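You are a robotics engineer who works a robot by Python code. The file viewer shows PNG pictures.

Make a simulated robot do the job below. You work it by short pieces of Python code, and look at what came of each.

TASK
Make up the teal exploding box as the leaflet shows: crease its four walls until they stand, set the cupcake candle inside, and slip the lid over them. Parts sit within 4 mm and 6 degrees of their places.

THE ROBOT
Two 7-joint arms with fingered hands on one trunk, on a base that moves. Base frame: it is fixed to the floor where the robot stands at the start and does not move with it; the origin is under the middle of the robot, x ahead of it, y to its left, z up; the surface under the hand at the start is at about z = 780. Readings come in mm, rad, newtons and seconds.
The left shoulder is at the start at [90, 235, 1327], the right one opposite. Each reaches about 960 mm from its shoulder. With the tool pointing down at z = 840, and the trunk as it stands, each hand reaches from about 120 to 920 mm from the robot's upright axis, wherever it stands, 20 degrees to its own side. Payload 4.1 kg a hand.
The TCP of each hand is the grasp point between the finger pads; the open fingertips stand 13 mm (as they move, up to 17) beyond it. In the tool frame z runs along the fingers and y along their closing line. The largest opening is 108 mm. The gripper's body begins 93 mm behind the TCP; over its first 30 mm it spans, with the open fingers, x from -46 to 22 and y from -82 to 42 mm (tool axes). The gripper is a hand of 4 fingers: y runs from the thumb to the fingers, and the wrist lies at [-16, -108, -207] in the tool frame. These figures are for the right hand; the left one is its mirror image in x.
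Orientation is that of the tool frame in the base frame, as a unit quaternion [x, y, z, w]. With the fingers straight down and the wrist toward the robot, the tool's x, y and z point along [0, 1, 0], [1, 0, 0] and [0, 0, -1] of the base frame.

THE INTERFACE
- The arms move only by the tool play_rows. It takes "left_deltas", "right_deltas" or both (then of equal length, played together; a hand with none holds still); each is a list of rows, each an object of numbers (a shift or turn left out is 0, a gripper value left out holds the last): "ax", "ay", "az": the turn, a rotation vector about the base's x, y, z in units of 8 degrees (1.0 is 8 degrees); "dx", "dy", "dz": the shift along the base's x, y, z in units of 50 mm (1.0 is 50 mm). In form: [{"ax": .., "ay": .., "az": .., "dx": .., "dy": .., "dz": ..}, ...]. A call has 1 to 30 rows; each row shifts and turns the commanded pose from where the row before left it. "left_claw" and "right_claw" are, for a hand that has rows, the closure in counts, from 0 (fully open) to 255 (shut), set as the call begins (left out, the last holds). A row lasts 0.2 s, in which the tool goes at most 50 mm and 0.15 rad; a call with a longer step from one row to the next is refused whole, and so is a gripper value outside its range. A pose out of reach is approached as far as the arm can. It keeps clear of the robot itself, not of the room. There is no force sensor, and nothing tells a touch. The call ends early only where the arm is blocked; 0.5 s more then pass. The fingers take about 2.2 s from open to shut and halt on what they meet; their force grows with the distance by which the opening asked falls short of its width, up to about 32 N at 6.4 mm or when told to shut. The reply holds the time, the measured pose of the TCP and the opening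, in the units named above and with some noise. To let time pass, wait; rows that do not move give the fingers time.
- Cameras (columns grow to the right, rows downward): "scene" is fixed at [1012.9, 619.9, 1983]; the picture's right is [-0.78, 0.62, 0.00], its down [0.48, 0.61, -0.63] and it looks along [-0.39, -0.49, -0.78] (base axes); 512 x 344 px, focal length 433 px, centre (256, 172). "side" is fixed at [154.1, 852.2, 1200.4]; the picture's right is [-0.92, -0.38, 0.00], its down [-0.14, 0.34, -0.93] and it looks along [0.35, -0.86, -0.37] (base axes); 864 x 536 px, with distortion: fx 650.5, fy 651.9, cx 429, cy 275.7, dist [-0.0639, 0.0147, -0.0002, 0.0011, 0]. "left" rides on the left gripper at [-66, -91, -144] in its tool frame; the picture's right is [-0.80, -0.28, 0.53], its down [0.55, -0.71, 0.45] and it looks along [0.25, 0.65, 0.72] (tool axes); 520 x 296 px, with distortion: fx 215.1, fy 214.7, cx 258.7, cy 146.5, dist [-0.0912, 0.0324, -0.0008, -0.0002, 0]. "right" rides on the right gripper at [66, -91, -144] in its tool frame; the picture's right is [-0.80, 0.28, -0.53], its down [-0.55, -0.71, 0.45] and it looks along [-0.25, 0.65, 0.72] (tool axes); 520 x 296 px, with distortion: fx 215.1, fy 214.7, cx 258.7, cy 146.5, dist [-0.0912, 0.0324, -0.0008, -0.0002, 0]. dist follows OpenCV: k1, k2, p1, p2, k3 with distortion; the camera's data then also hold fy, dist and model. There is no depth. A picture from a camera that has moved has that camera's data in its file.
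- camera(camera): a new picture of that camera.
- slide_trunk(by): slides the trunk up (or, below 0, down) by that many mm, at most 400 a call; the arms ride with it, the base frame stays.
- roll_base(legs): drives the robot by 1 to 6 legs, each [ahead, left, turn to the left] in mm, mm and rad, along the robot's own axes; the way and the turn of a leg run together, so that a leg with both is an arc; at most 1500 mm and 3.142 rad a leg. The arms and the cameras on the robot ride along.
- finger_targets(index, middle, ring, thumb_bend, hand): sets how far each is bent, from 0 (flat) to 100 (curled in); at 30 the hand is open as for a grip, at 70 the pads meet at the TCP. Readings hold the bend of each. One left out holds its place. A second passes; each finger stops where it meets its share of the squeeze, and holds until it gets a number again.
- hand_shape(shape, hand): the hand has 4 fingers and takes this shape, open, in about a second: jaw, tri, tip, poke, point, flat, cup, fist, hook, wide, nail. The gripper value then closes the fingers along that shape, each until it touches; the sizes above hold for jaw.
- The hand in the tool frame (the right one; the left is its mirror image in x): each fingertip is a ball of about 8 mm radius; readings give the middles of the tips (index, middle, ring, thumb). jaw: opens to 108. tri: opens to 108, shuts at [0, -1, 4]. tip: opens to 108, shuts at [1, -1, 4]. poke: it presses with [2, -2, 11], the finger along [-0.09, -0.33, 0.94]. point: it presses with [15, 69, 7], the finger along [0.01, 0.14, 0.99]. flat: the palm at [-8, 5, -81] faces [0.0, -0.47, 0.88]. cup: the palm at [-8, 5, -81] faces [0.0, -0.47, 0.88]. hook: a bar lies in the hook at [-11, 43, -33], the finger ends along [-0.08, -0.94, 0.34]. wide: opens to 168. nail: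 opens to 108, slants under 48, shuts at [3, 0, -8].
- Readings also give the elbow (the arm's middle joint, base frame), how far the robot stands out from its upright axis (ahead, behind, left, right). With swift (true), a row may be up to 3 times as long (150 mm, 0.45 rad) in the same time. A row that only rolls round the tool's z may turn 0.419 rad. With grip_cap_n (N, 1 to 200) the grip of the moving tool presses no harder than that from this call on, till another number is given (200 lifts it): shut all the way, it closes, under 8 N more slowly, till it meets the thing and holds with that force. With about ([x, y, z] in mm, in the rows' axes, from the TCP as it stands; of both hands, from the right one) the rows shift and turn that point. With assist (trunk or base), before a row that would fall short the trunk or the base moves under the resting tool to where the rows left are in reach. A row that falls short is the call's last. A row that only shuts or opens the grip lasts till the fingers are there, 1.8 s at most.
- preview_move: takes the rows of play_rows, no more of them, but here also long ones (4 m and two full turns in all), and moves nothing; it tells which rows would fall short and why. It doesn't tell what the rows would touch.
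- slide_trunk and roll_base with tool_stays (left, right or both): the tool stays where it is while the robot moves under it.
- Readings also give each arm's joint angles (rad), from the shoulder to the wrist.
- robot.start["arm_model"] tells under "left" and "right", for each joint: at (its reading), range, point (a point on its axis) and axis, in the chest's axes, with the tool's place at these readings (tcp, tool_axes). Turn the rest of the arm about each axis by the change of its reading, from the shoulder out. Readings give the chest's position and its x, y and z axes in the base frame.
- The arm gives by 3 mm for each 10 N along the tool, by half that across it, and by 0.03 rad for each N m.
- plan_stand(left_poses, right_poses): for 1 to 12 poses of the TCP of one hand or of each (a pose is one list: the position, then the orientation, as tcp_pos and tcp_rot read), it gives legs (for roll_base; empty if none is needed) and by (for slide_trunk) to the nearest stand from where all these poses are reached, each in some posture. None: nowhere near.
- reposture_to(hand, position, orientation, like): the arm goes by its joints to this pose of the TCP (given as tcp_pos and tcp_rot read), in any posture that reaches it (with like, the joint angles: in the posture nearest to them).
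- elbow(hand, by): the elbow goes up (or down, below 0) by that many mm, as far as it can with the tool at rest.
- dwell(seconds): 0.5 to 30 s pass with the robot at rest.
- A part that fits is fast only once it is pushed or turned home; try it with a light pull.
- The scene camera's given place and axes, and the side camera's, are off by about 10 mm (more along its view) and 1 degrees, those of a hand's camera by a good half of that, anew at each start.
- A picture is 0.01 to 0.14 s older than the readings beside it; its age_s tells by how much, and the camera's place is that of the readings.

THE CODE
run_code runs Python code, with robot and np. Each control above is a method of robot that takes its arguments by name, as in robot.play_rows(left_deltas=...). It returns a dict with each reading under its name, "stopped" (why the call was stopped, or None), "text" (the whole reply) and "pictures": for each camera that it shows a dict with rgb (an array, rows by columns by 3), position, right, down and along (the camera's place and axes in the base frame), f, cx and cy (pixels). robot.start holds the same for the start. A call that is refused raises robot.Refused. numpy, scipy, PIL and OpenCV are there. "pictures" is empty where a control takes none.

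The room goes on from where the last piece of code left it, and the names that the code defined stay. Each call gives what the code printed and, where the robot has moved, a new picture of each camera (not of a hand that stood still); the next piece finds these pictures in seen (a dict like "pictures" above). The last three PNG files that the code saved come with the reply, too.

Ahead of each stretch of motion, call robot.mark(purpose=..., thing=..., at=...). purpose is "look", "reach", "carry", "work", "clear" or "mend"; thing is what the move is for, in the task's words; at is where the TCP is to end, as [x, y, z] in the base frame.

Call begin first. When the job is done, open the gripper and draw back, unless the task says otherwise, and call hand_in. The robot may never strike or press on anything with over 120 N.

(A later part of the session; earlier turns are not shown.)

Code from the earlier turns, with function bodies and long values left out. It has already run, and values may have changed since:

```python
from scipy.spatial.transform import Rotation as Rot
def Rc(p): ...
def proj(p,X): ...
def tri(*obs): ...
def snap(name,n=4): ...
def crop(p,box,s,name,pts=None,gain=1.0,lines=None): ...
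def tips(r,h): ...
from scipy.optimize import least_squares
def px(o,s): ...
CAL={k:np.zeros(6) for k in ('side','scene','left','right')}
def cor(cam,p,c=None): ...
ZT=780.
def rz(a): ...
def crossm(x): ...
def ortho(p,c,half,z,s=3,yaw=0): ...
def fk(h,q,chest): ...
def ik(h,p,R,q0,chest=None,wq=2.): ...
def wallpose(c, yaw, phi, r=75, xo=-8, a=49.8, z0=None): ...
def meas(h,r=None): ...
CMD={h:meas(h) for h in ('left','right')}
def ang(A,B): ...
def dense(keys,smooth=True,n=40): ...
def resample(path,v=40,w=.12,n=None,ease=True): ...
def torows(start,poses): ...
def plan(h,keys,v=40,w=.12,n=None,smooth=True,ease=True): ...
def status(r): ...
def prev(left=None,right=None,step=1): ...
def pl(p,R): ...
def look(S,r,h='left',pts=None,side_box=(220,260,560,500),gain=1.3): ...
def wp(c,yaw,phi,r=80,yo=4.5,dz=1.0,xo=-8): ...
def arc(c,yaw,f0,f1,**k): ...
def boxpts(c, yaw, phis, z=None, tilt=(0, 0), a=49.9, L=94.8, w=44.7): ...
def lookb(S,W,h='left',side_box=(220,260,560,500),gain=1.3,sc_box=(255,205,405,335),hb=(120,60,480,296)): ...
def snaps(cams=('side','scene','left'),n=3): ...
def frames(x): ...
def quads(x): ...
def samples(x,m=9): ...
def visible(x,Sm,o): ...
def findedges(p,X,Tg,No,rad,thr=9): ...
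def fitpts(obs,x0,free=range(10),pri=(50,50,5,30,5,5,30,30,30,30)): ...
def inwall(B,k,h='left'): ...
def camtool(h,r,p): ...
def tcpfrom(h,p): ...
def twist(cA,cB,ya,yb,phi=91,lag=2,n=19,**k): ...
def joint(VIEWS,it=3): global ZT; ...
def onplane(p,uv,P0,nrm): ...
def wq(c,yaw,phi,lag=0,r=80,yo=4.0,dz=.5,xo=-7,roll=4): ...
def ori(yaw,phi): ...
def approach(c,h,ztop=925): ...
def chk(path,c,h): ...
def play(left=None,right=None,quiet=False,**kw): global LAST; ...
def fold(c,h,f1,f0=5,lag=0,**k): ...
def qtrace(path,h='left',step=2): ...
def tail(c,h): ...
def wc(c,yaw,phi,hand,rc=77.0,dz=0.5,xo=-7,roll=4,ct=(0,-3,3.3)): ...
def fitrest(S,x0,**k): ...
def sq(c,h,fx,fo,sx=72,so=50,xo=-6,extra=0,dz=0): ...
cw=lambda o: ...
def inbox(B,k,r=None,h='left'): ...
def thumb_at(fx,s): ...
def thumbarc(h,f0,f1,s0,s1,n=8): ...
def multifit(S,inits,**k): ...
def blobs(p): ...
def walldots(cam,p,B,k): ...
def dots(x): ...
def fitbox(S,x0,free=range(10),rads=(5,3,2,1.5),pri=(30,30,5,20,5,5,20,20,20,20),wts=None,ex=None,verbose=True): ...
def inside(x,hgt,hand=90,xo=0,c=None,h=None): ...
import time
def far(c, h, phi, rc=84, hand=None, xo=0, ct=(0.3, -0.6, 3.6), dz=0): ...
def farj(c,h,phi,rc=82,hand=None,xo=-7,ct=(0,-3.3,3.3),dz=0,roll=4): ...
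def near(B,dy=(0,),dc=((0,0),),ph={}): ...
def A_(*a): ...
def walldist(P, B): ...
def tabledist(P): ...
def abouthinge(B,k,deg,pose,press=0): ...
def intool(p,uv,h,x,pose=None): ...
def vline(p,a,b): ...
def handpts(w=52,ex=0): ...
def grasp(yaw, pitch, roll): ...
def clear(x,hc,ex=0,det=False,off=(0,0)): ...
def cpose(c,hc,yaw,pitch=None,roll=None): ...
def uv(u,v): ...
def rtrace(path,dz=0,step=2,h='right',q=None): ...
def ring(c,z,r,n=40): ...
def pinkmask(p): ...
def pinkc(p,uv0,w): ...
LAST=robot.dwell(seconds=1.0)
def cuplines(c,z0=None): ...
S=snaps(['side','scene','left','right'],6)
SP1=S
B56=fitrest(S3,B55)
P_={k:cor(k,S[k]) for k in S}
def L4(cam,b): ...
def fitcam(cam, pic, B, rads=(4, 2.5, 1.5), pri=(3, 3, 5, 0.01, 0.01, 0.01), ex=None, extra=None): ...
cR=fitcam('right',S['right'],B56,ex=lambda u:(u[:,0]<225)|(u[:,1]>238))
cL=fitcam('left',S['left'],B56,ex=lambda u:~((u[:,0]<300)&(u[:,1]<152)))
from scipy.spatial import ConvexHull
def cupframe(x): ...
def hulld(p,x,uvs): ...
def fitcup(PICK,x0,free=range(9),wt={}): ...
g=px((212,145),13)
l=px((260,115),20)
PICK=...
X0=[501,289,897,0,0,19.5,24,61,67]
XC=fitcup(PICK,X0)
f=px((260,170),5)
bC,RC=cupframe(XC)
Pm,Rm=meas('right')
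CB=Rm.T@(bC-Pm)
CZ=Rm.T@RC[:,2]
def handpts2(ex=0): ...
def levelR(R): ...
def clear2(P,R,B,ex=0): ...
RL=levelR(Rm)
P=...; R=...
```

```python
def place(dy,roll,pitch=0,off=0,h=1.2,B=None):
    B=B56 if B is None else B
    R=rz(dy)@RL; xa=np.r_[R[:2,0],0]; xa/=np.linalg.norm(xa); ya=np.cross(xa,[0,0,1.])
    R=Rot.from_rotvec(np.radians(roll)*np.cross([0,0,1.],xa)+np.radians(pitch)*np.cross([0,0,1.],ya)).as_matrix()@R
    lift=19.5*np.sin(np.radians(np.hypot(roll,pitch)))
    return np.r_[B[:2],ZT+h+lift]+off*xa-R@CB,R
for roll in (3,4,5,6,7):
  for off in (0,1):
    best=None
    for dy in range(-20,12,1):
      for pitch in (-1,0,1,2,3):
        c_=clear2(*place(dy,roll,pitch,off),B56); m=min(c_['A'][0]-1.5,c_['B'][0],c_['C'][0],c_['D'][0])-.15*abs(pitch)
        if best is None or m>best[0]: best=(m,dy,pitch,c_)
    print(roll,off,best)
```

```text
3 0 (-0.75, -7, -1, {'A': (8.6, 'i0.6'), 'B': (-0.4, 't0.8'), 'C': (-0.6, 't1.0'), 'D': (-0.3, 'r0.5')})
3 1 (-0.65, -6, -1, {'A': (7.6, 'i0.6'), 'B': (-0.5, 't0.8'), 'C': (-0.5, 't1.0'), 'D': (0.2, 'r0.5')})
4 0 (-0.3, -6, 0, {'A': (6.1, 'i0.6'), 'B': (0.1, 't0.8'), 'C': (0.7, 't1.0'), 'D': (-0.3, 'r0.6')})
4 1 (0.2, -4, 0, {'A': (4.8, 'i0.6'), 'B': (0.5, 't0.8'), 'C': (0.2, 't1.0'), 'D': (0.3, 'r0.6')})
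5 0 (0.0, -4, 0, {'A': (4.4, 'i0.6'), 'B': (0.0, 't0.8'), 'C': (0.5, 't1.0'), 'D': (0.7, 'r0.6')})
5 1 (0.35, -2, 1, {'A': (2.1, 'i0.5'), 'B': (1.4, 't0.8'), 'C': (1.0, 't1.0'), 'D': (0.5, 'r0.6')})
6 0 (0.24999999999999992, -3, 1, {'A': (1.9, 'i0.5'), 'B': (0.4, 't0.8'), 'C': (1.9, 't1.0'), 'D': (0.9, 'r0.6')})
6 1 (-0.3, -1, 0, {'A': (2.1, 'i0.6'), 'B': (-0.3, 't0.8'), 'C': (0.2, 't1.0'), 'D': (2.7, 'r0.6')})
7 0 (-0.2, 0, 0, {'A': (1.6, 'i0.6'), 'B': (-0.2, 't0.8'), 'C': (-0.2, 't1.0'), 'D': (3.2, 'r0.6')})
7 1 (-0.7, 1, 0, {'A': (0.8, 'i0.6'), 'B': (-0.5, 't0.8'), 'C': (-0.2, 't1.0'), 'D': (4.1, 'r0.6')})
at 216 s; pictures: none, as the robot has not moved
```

```python
def cmdfor(pose,h='right'):
    P,R=meas(h); Pc,Rc_=CMD[h]; return pose[0]+(Pc-P),Rc_@R.T@pose[1]
PL=dict(dy=-3,roll=5,pitch=.5,off=.5)
keys=[cmdfor(place(h=h_,**PL)) for h_ in (98,60,22)]
path=plan('right',keys,v=15); print(len(path))
robot.mark(purpose='carry',thing='cupcake candle',at=place(**PL)[0].tolist())
r=play(right=path)
print(r['right_fingertips'],meas('right')[0]-place(h=22,**PL)[0])
S=snaps(['side','scene','left','right'],5); SP2=S
S3={k:S[k] for k in ('side','scene','left')}
B57=fitrest(S3,B56)
P_={k:cor(k,S[k],{'right':cR,'left':cL}.get(k,CAL[k])) for k in S}
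def cupl(b,R): return [l@R.T+b for l in [ring((0,0),0,19.5),ring((0,0),28,25),np.array([[0,0,62.4],[0,0,68.1]])]]
def cupnow():
    P,R=meas('right'); z=R@CZ; ax=np.cross([0,0,1.],z); return P+R@CB,Rot.from_rotvec(ax).as_matrix()
def L4(cam,B): return [proj(P_[cam],l) for l in cupl(*cupnow())]+[proj(P_[cam],np.vstack([w,w[:1]])) for w in quads(B)]+[proj(P_[cam],ring(B[:2],ZT+1,30.3))]
print(cupnow()[0],clear2(*meas('right'),B57))
crop(S['right'],(160,90,380,296),6,'a.png',None,gain=1.5,lines=L4('right',B57))
crop(S['side'],(265,255,415,440),7,'b.png',None,gain=1.3,lines=L4('side',B57))
crop(S['left'],(250,100,360,210),10,'c.png',None,gain=1.5,lines=L4('left',B57))
```

```text
8
t=218.9 stopped=None
 left [ 293.1  381.7 1047.8] err [-1.7  0.9 -0.3] rot err [-0.06  0.09 -0.01] open 35.2 q [-1.131, 1.342, 0.073, 2.424, -0.442, -0.201, 1.344] elbow [-108.2, 585.1, 1385.2]
 right [509.7 291.7 831.4] err [-0.06  1.28 -0.05] rot err [-0.08  0.15  0.01] open 43.1 q [0.955, -0.197, -1.745, 1.038, 0.178, -0.986, 1.466] elbow [346.7, -91.2, 1143.5] 
 chest [3.7, 3.2, 1379.3]
[[1.8, 25.9, 3.5], [-10.6, -3.8, -63.5], [-27.3, -3.8, -71.2], [-2.5, -32.5, 3.1]] [ 0.5   1.75 -2.87]
fit [ 504.99  289.59  780.66 -107.5     0.      0.     91.26   91.02   91.35   90.33] 
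  sd [0.1  0.1  0.   0.09 0.   0.   0.12 0.13 0.35 0.37] {'side': (55, 0.39), 'scene': (42, 0.19), 'left': (23, 0.29), 'side.': (88, 0.15), 'left.': (22, 0.16)}
[505.16 291.66 801.  ] {'A': (1.7, 'i1.0'), 'B': (3.6, 't1.1'), 'C': (3.2, 't1.1'), 'D': (4.3, 'r1.0')}
at 219 s; pictures: scene, right, side, a.png, b.png, c.png
```

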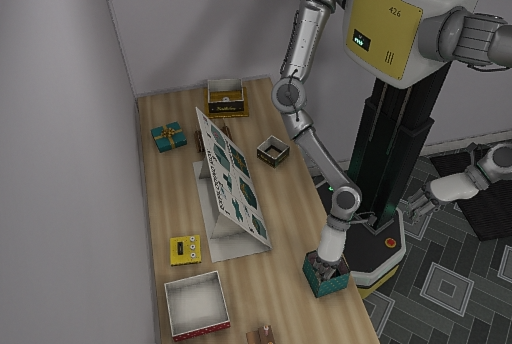

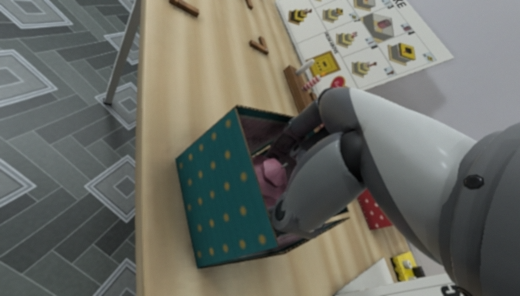

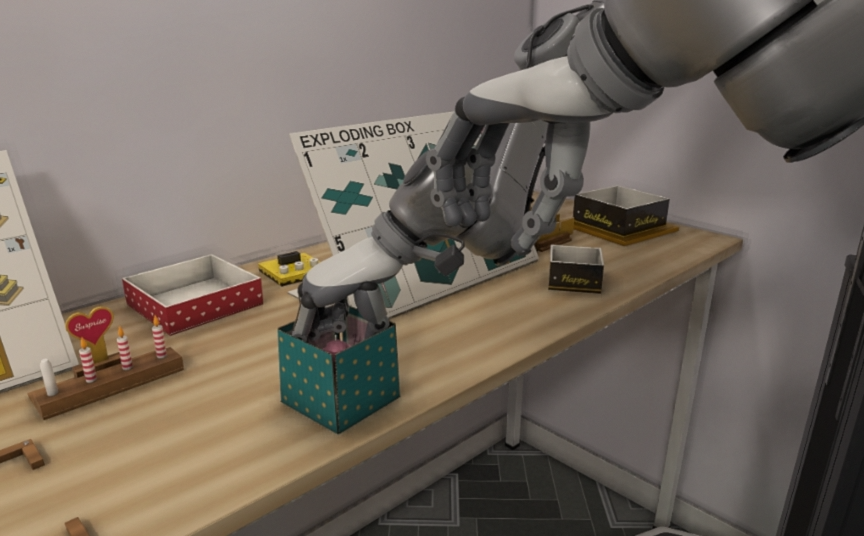

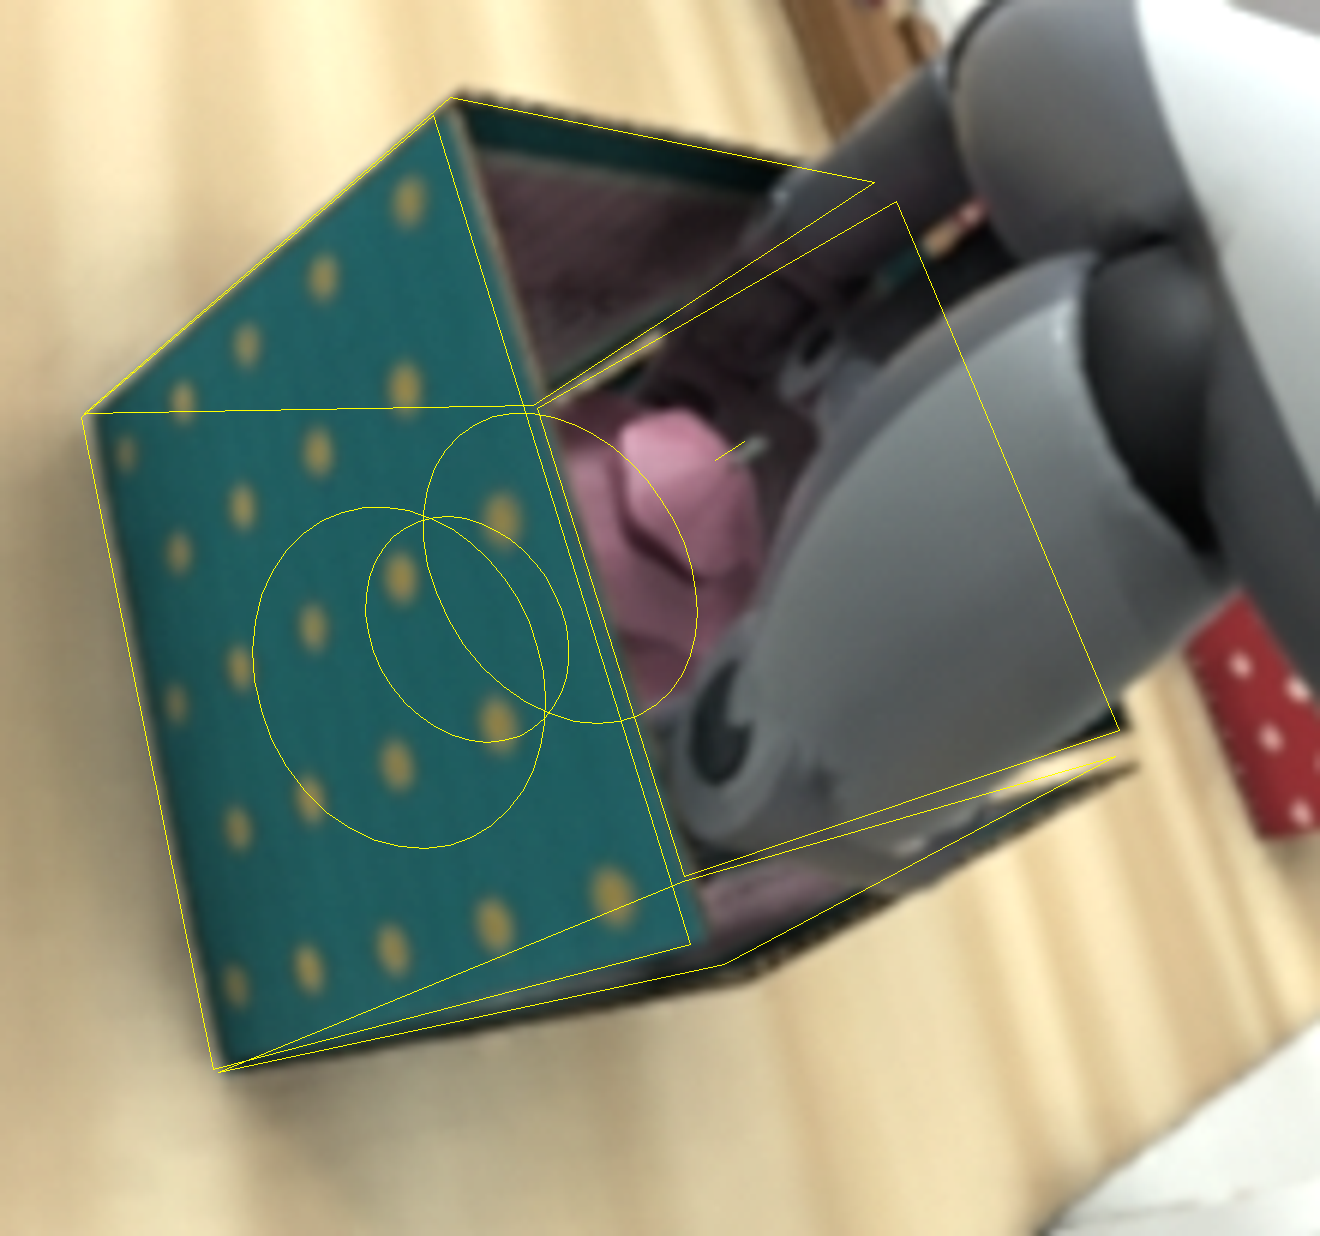

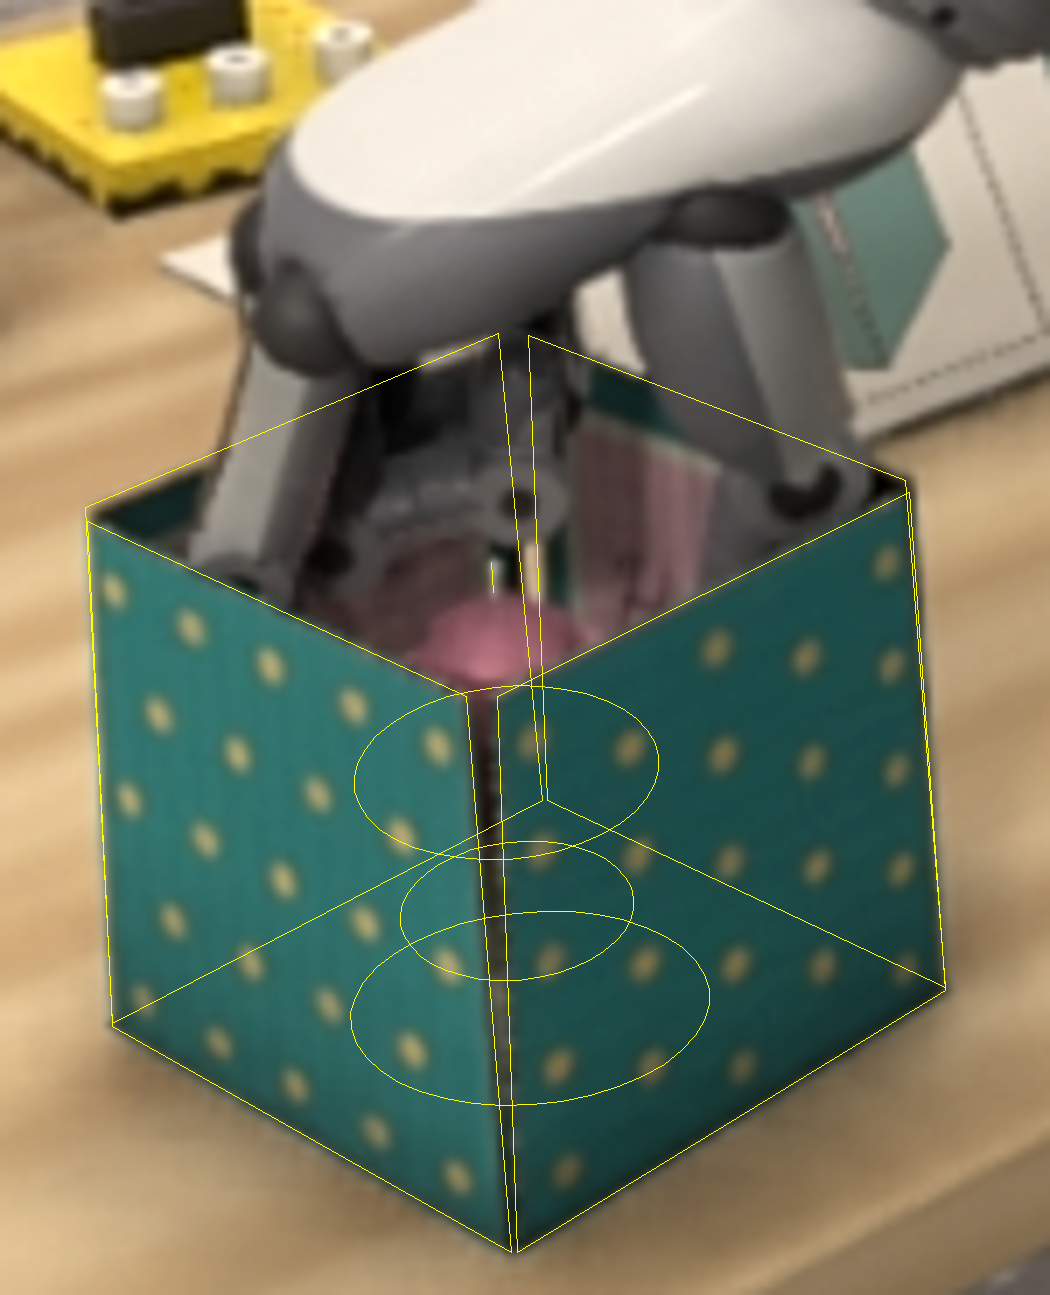

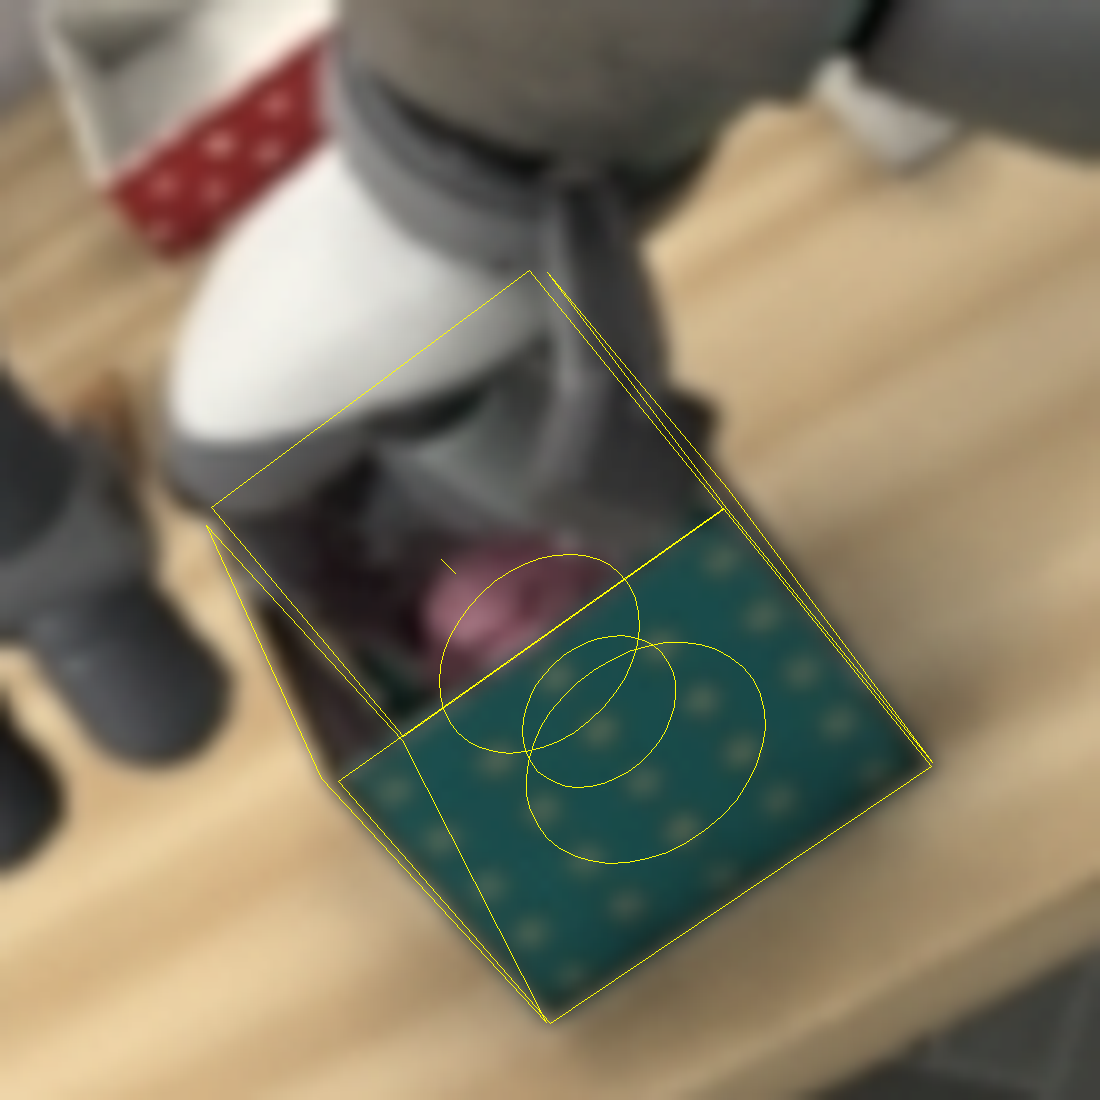

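```python
def toolfrom(pic,h='right'):
    sx=1 if h=='right' else -1
    Rc0=np.array([[-.80,.28*sx,-.53*sx],[-.55*sx,-.71,.45],[-.25*sx,.65,.72]]); 
    return Rc0
st=robot.start; pic0=st['pictures']['right']; P0_=np.array(st['right_tcp_pos']); R0_=Rot.from_quat(st['right_tcp_rot']).as_matrix()
MNT_R=R0_.T@Rc(pic0).T; MNT_p=R0_.T@(np.array(pic0['position'])-P0_); print(MNT_p,MNT_R.T)
def toolpose(pic):
    R=Rc(pic).T@MNT_R.T; return np.array(pic['position'])-R@MNT_p,R
for Sx,m in ((SP1,(Pm,Rm)),(SP2,meas('right'))):
    P,R=toolpose(Sx['right']); print(P,P-m[0],np.degrees(Rot.from_matrix(R@m[1].T).as_rotvec()))
ex2=lambda u:(u[:,0]<275)|(u[:,1]>238)|(u[:,1]<120)
cR2=fitcam('right',SP2['right'],B56,ex=ex2,rads=(5,3,1.5))
```

```text
[  66.    -93.5  -143.67] [[-0.8   0.28 -0.53]
 [-0.55 -0.71  0.45]
 [-0.25  0.65  0.72]]
[502.57 290.99 929.22] [-0.93  0.29  0.72] [ 0.08 -0.18 -0.1 ]
[509.93 290.37 833.44] [ 0.23 -1.33  2.04] [ 0.01 -0.1   0.09]
right [ -6.13   1.49 -12.87] [ 0.28 -0.85  0.14] n 31 12 med 0.7
at 219 s; pictures: none, as the robot has not moved
```

```python
crop(SP2['right'],(270,155,300,180),30,'a.png',gain=1.8); crop(SP2['side'],(322,325,352,355),30,'b.png',gain=1.5)
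f=px((265,255),7); g=px((160,90),6)
pr_=cor('right',SP2['right'],cR2); ps=cor('side',SP2['side'])
wb,e=tri((ps,f(495,597)),(pr_,(282.1,166.8))); z=meas('right')[1]@CZ
print(wb,e,'base',wb-62.4*z,'box',B56[:2],'axis',z,np.degrees(np.arccos(z[2])))
wb1,e=tri((cor('side',SP1['side']),px((295,240),13)(543,245)),(cor('right',SP1['right'],cR),(282.1,166.8))); print(wb1,wb1-62.4*(Rm@CZ))
```

```text
[503.64 295.51 862.07] [0.4, 0.4] base [505.99 290.43 799.92] box [504.96 289.57] axis [-0.04  0.08  1.  ] 5.149073298221014
[496.96 294.3  960.22] [498.99 291.38 897.92]
at 219 s; pictures: a.png, b.png
```

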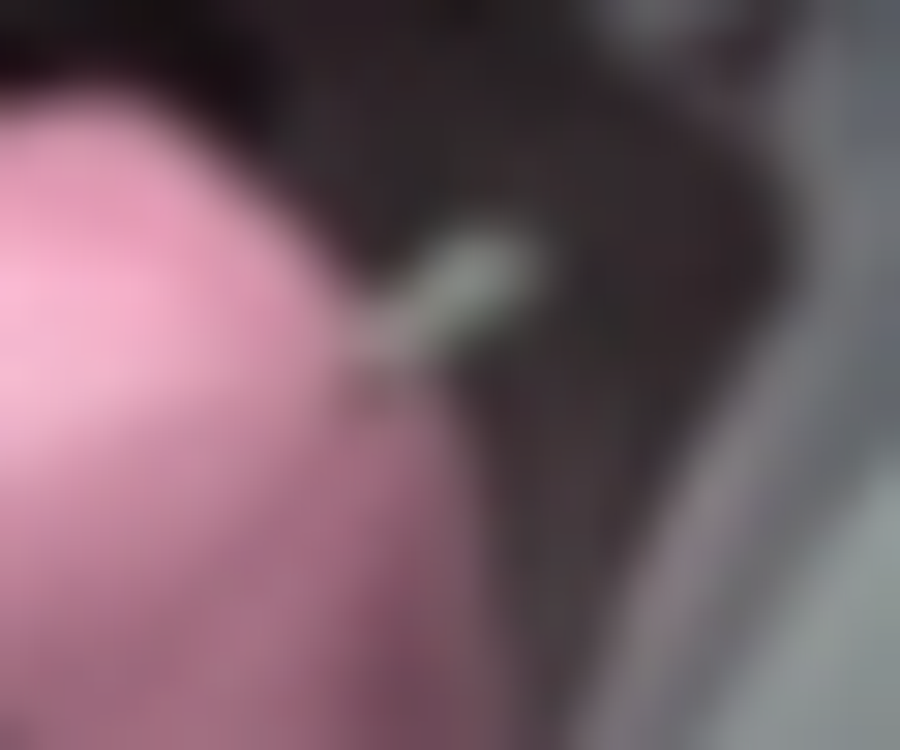

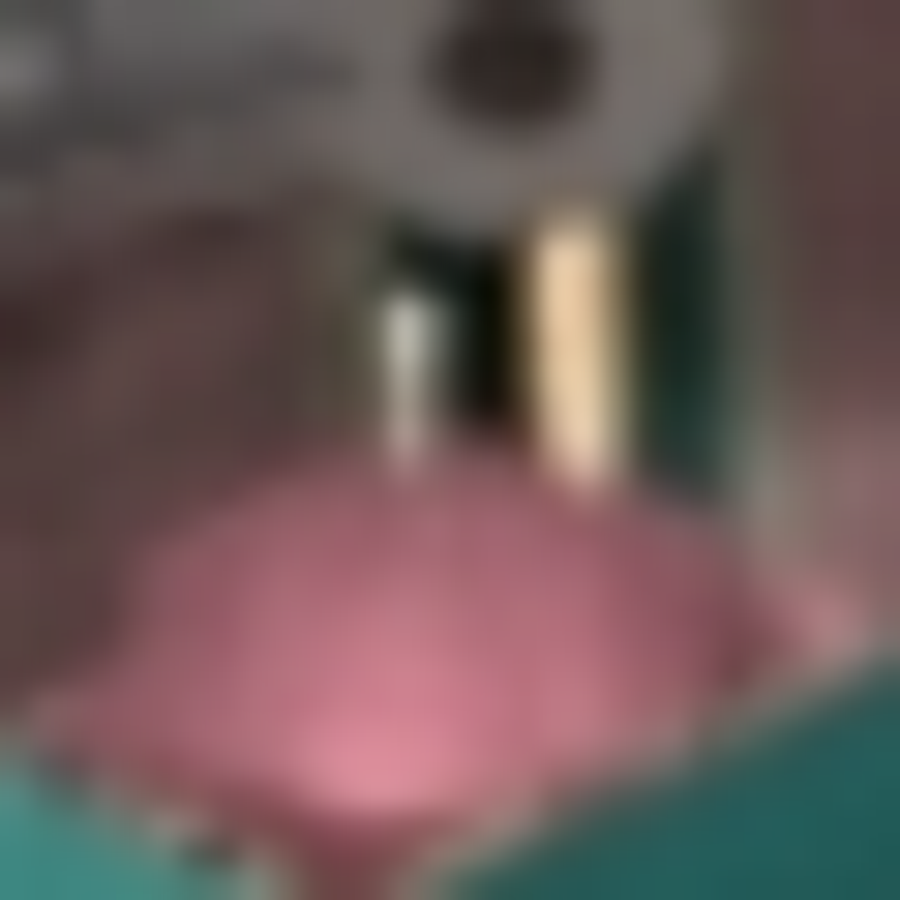

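```python
p0,R0=CMD['right']
path=[(p0+np.array([-.3,-.3,-17.])*s,R0) for s in (.2,.5,.75,.92,1)]
r=play(right=path)
time.sleep(.3)
S=snaps(['side','scene','left','right'],4); SP3=S
S3={k:S[k] for k in ('side','scene','left')}
B58=fitrest(S3,B56)
cR3=fitcam('right',S['right'],B56,ex=lambda u:(u[:,0]<290)|(u[:,1]>238)|(u[:,1]<110),rads=(6,3,1.5))
P_={k:cor(k,S[k],{'right':cR3,'left':cL}.get(k,CAL[k])) for k in S}
print(cupnow()[0],toolpose(S['right'])[0]-toolpose(SP2['right'])[0],clear2(*meas('right'),B58))
crop(S['right'],(160,70,400,296),6,'a.png',None,gain=1.5,lines=L4('right',B56))
crop(S['side'],(265,255,415,440),7,'b.png',None,gain=1.3,lines=L4('side',B56))
```

```text
t=220.4 stopped=None
 left [ 293.2  381.8 1047.8] err [-1.6  1.  -0.3] rot err [0. 0. 0.] open 35.2 q [-1.129, 1.342, 0.072, 2.424, -0.442, -0.201, 1.344] elbow [-108.2, 585.1, 1385.2]
 right [508.5 289.3 815.9] err [-0.96 -0.82  1.45] rot err [-0.08  0.15  0.01] open 42.7 q [0.939, -0.218, -1.775, 0.976, 0.169, -0.942, 1.485] elbow [340.3, -86.9, 1142.4] 
 chest [3.7, 3.2, 1379.6]
fit [ 504.99  289.57  780.66 -107.47    0.      0.     91.2    91.06   91.31   90.56] 
  sd [0.1  0.1  0.   0.09 0.   0.   0.12 0.13 0.56 0.36] {'side': (50, 0.45), 'scene': (41, 0.21), 'left': (21, 0.32), 'side.': (88, 0.16), 'left.': (18, 0.21)}
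right [ -4.16   1.36 -12.2 ] [ 0.05 -0.5   0.26] n 32 7 med 0.61
[503.96 289.26 785.5 ] [ -1.64  -0.7  -16.  ] {'A': (4.1, 'i0.6'), 'B': (0.7, 't0.8'), 'C': (0.1, 't1.0'), 'D': (2.6, 'r0.6')}
at 220 s; pictures: scene, right, side, a.png, b.png
```

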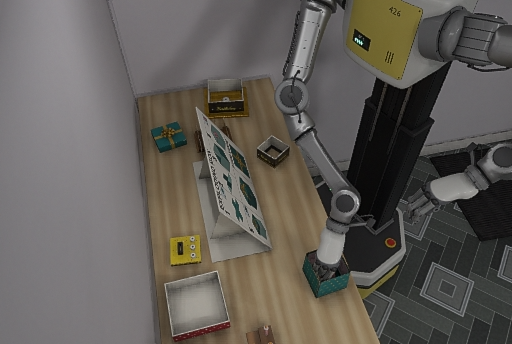

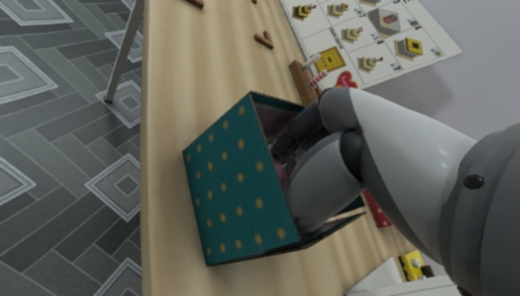

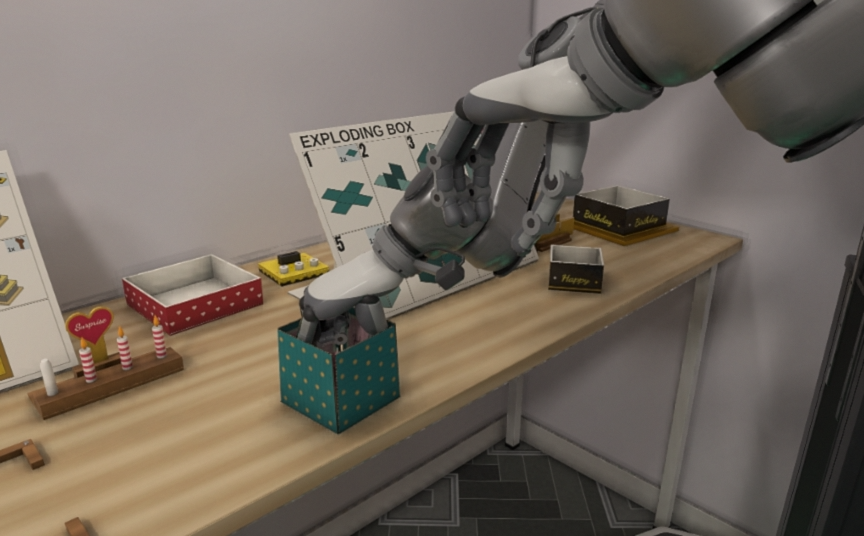

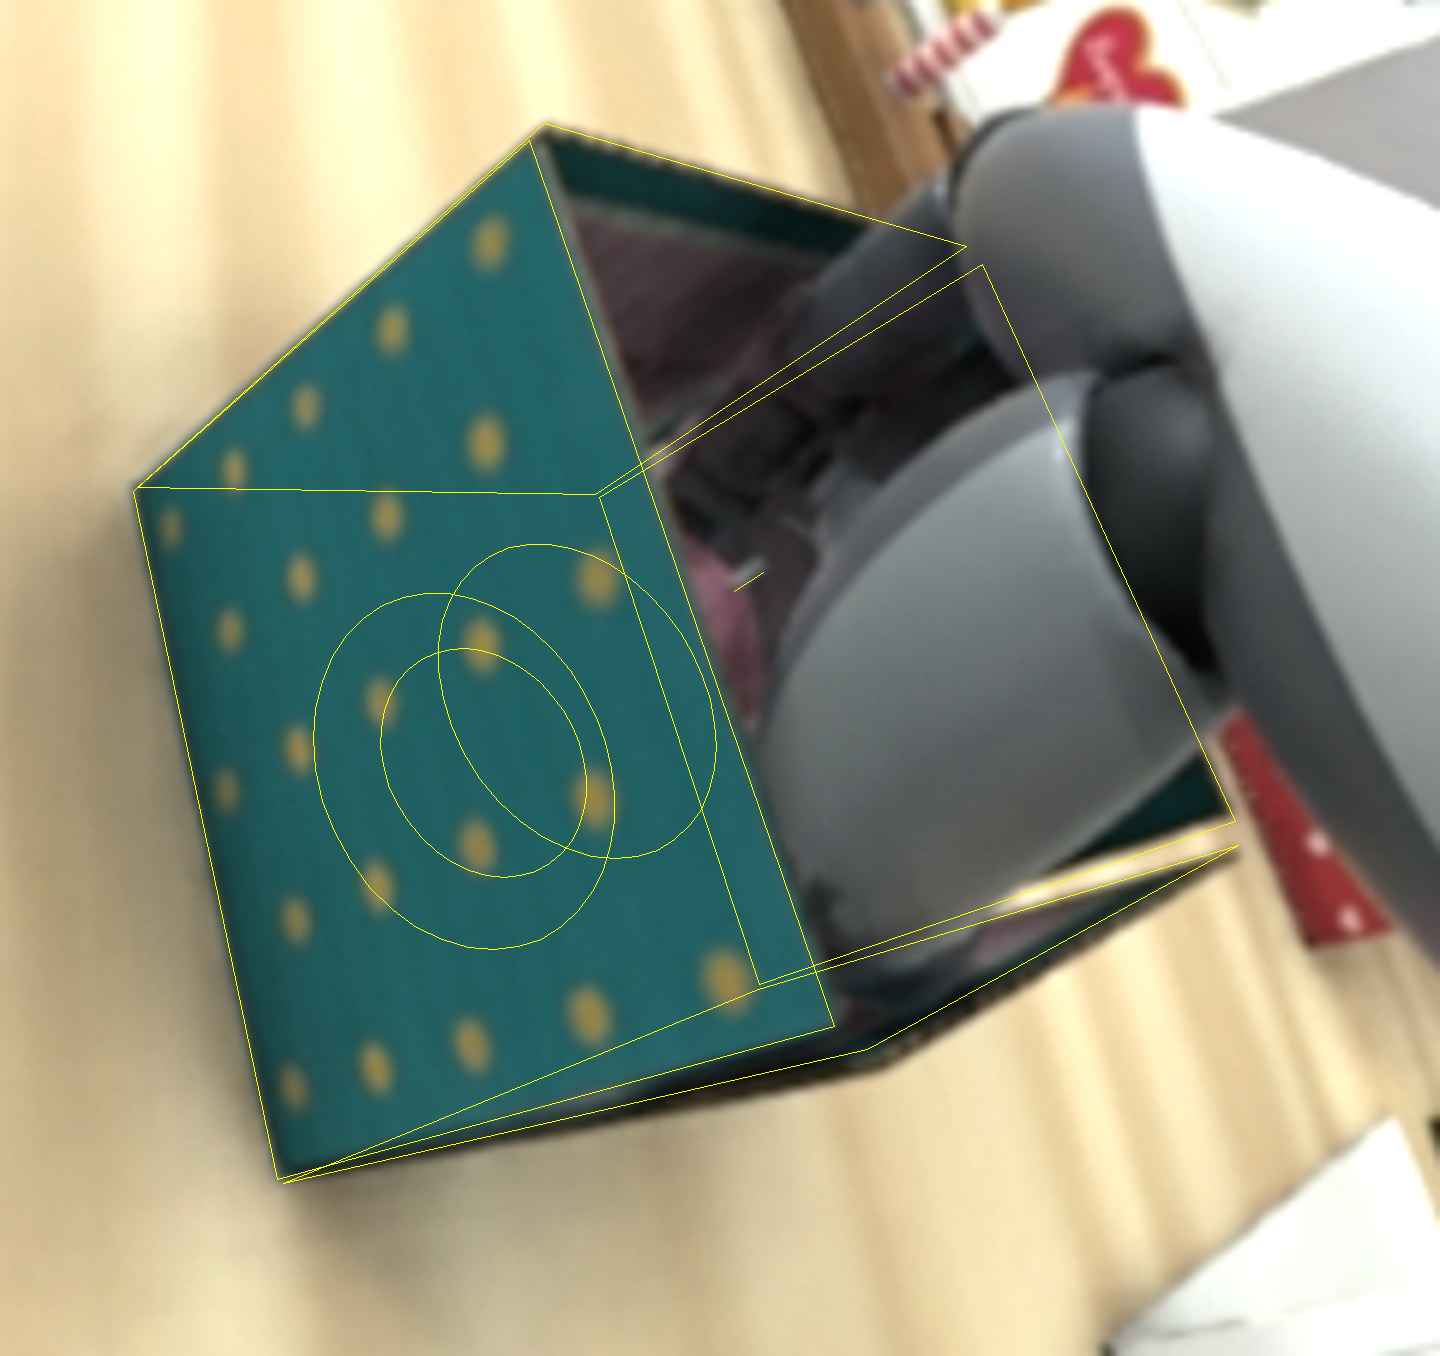

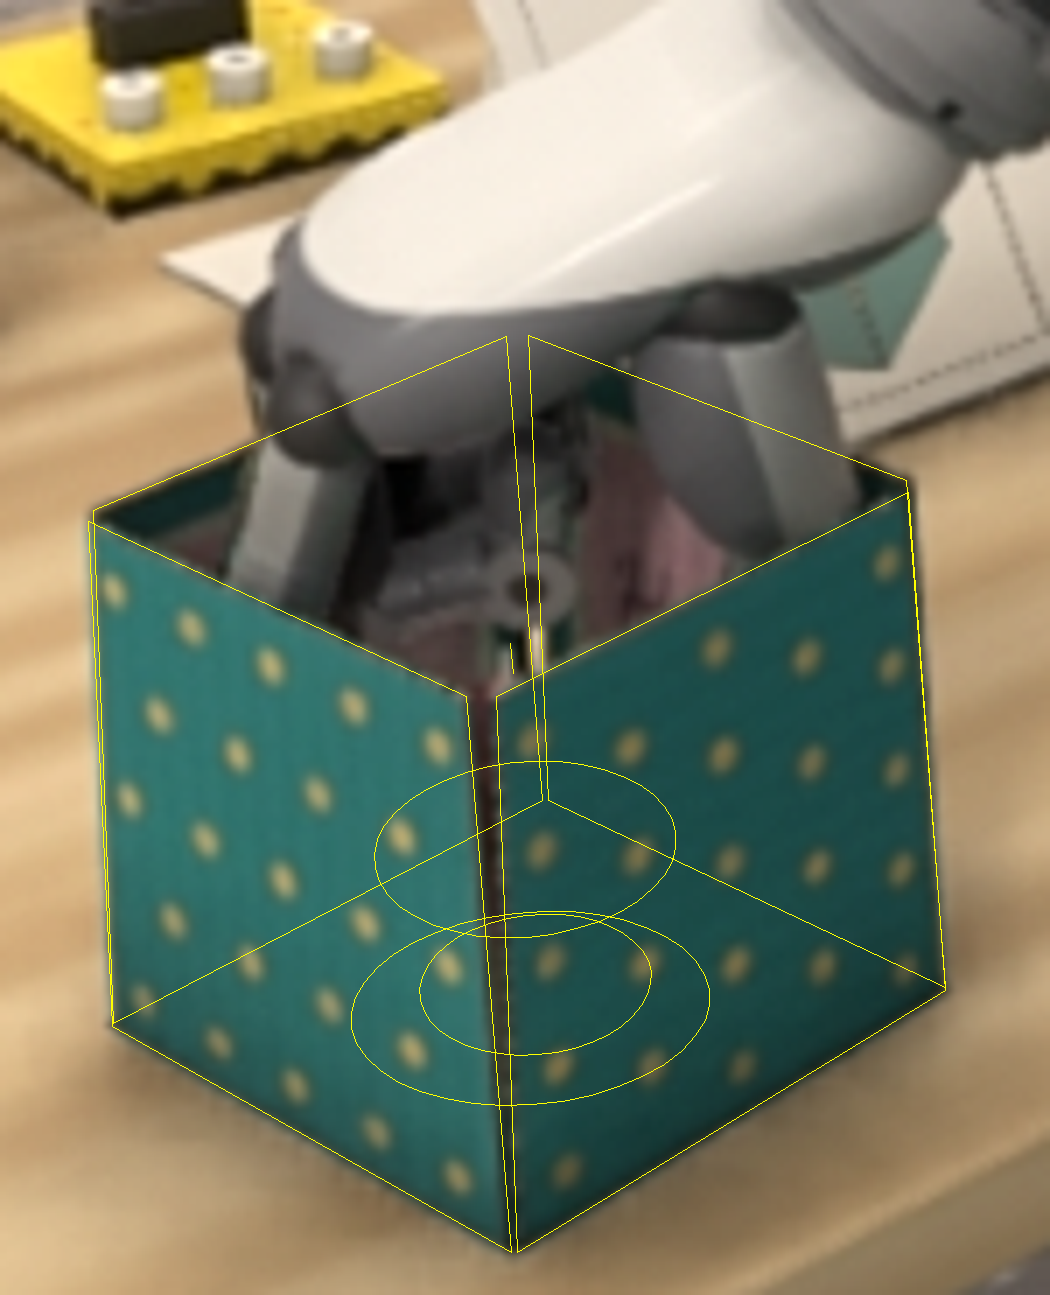

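```python
f=px((265,255),7)
wt,e=tri((P_['side'],f(505,648)),(P_['right'],(286.6,163.5))); z=meas('right')[1]@CZ; base=wt-68.1*z; print(wt,e,base)
dz=float(np.clip(base[2]-782.6,0,3)); print(dz)
p0,R0=CMD['right']
if dz>.3: play(right=[(p0-[0,0,dz*s],R0) for s in (.6,1)],quiet=True)
p0,R0=CMD['right']; up=(p0+[0,0,112],R0)
robot.mark(purpose='clear',thing='cupcake candle',at=up[0].tolist())
path=[(p0,R0)]*3+[(p0+[0,0,z_],R0) for z_ in (3,9,18,30,45,62,80,96,107,112)]
r=play(right=path,right_claw=102)
print(r['right_fingertips'],r['right_bend'])
time.sleep(.3)
S=snaps(['side','scene','left','right'],5); SP4=S
S3={k:S[k] for k in ('side','scene','left')}
B59=multifit(S3,near(B56,dy=(-1,1)),wts={'left':.5}); B59=fitrest(S3,B59)
cR4=fitcam('right',S['right'],B59,rads=(6,3,1.5))
P_={k:cor(k,S[k],{'right':cR4,'left':cL}.get(k,CAL[k])) for k in S}
def L5(cam,B,b): return [proj(P_[cam],l) for l in cupl(b,np.eye(3))]+[proj(P_[cam],np.vstack([w,w[:1]])) for w in quads(B)]+[proj(P_[cam],ring(B[:2],ZT+1,30.3))]
b=np.r_[B59[:2],ZT+1]
crop(S['right'],(140,140,300,290),8,'a.png',None,gain=1.5,lines=L5('right',B59,b))
crop(S['side'],(265,285,415,440),7,'b.png',None,gain=1.3,lines=L5('side',B59,b))
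crop(S['scene'],(295,235,360,305),14,'c.png',None,gain=1.5,lines=L5('scene',B59,b))
```

```text
[502.07 295.78 853.09] [0.3, 0.3] [504.64 290.23 785.27]
2.6659338363077723
t=225.2 stopped=None
 left [ 293.1  381.8 1047.8] err [-1.7  1.  -0.3] rot err [-0.06  0.09 -0.01] open 35.2 q [-1.136, 1.344, 0.079, 2.426, -0.44, -0.201, 1.346] elbow [-108.2, 585.1, 1385.2]
 right [507.1 288.9 928.6] err [-2.36 -1.22  4.81] rot err [-0.08  0.15 -0.09] open 67.1 q [1.14, -0.098, -1.684, 1.363, 0.318, -1.189, 1.482] elbow [397.4, -108.6, 1198.2] 
 chest [3.3, 3.9, 1378.8]
[[0.0, 40.5, 5.0], [-10.7, -4.0, -51.9], [-26.8, -8.4, -58.9], [-3.6, -40.1, 3.0]] [46.0, 93.0, 95.0, 45.0]
fit [ 504.97  289.61  780.15 -107.54   -0.25    0.31   90.65   90.91   90.36   90.01] 
  sd [0.14 0.18 0.13 0.08 0.11 0.11 0.15 0.19 0.19 0.14] {'side': (109, 0.21), 'scene': (52, 0.2), 'left': (27, 0.44), 'side.': (88, 0.17), 'scene.': (2, 0.86), 'left.': (22, 0.22)}
fit [ 504.88  289.72  780.66 -107.55    0.      0.     90.79   90.9    90.59   90.24] 
  sd [0.09 0.09 0.   0.07 0.   0.   0.1  0.12 0.19 0.15] {'side': (108, 0.26), 'scene': (52, 0.31), 'left': (28, 0.27), 'side.': (88, 0.14), 'scene.': (2, 0.8), 'left.': (22, 0.35)}
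right [ -5.97   0.4  -14.8 ] [ 0.56 -1.18  0.21] n 78 21 med 0.67
at 225 s; pictures: scene, right, side, a.png, b.png, c.png
```

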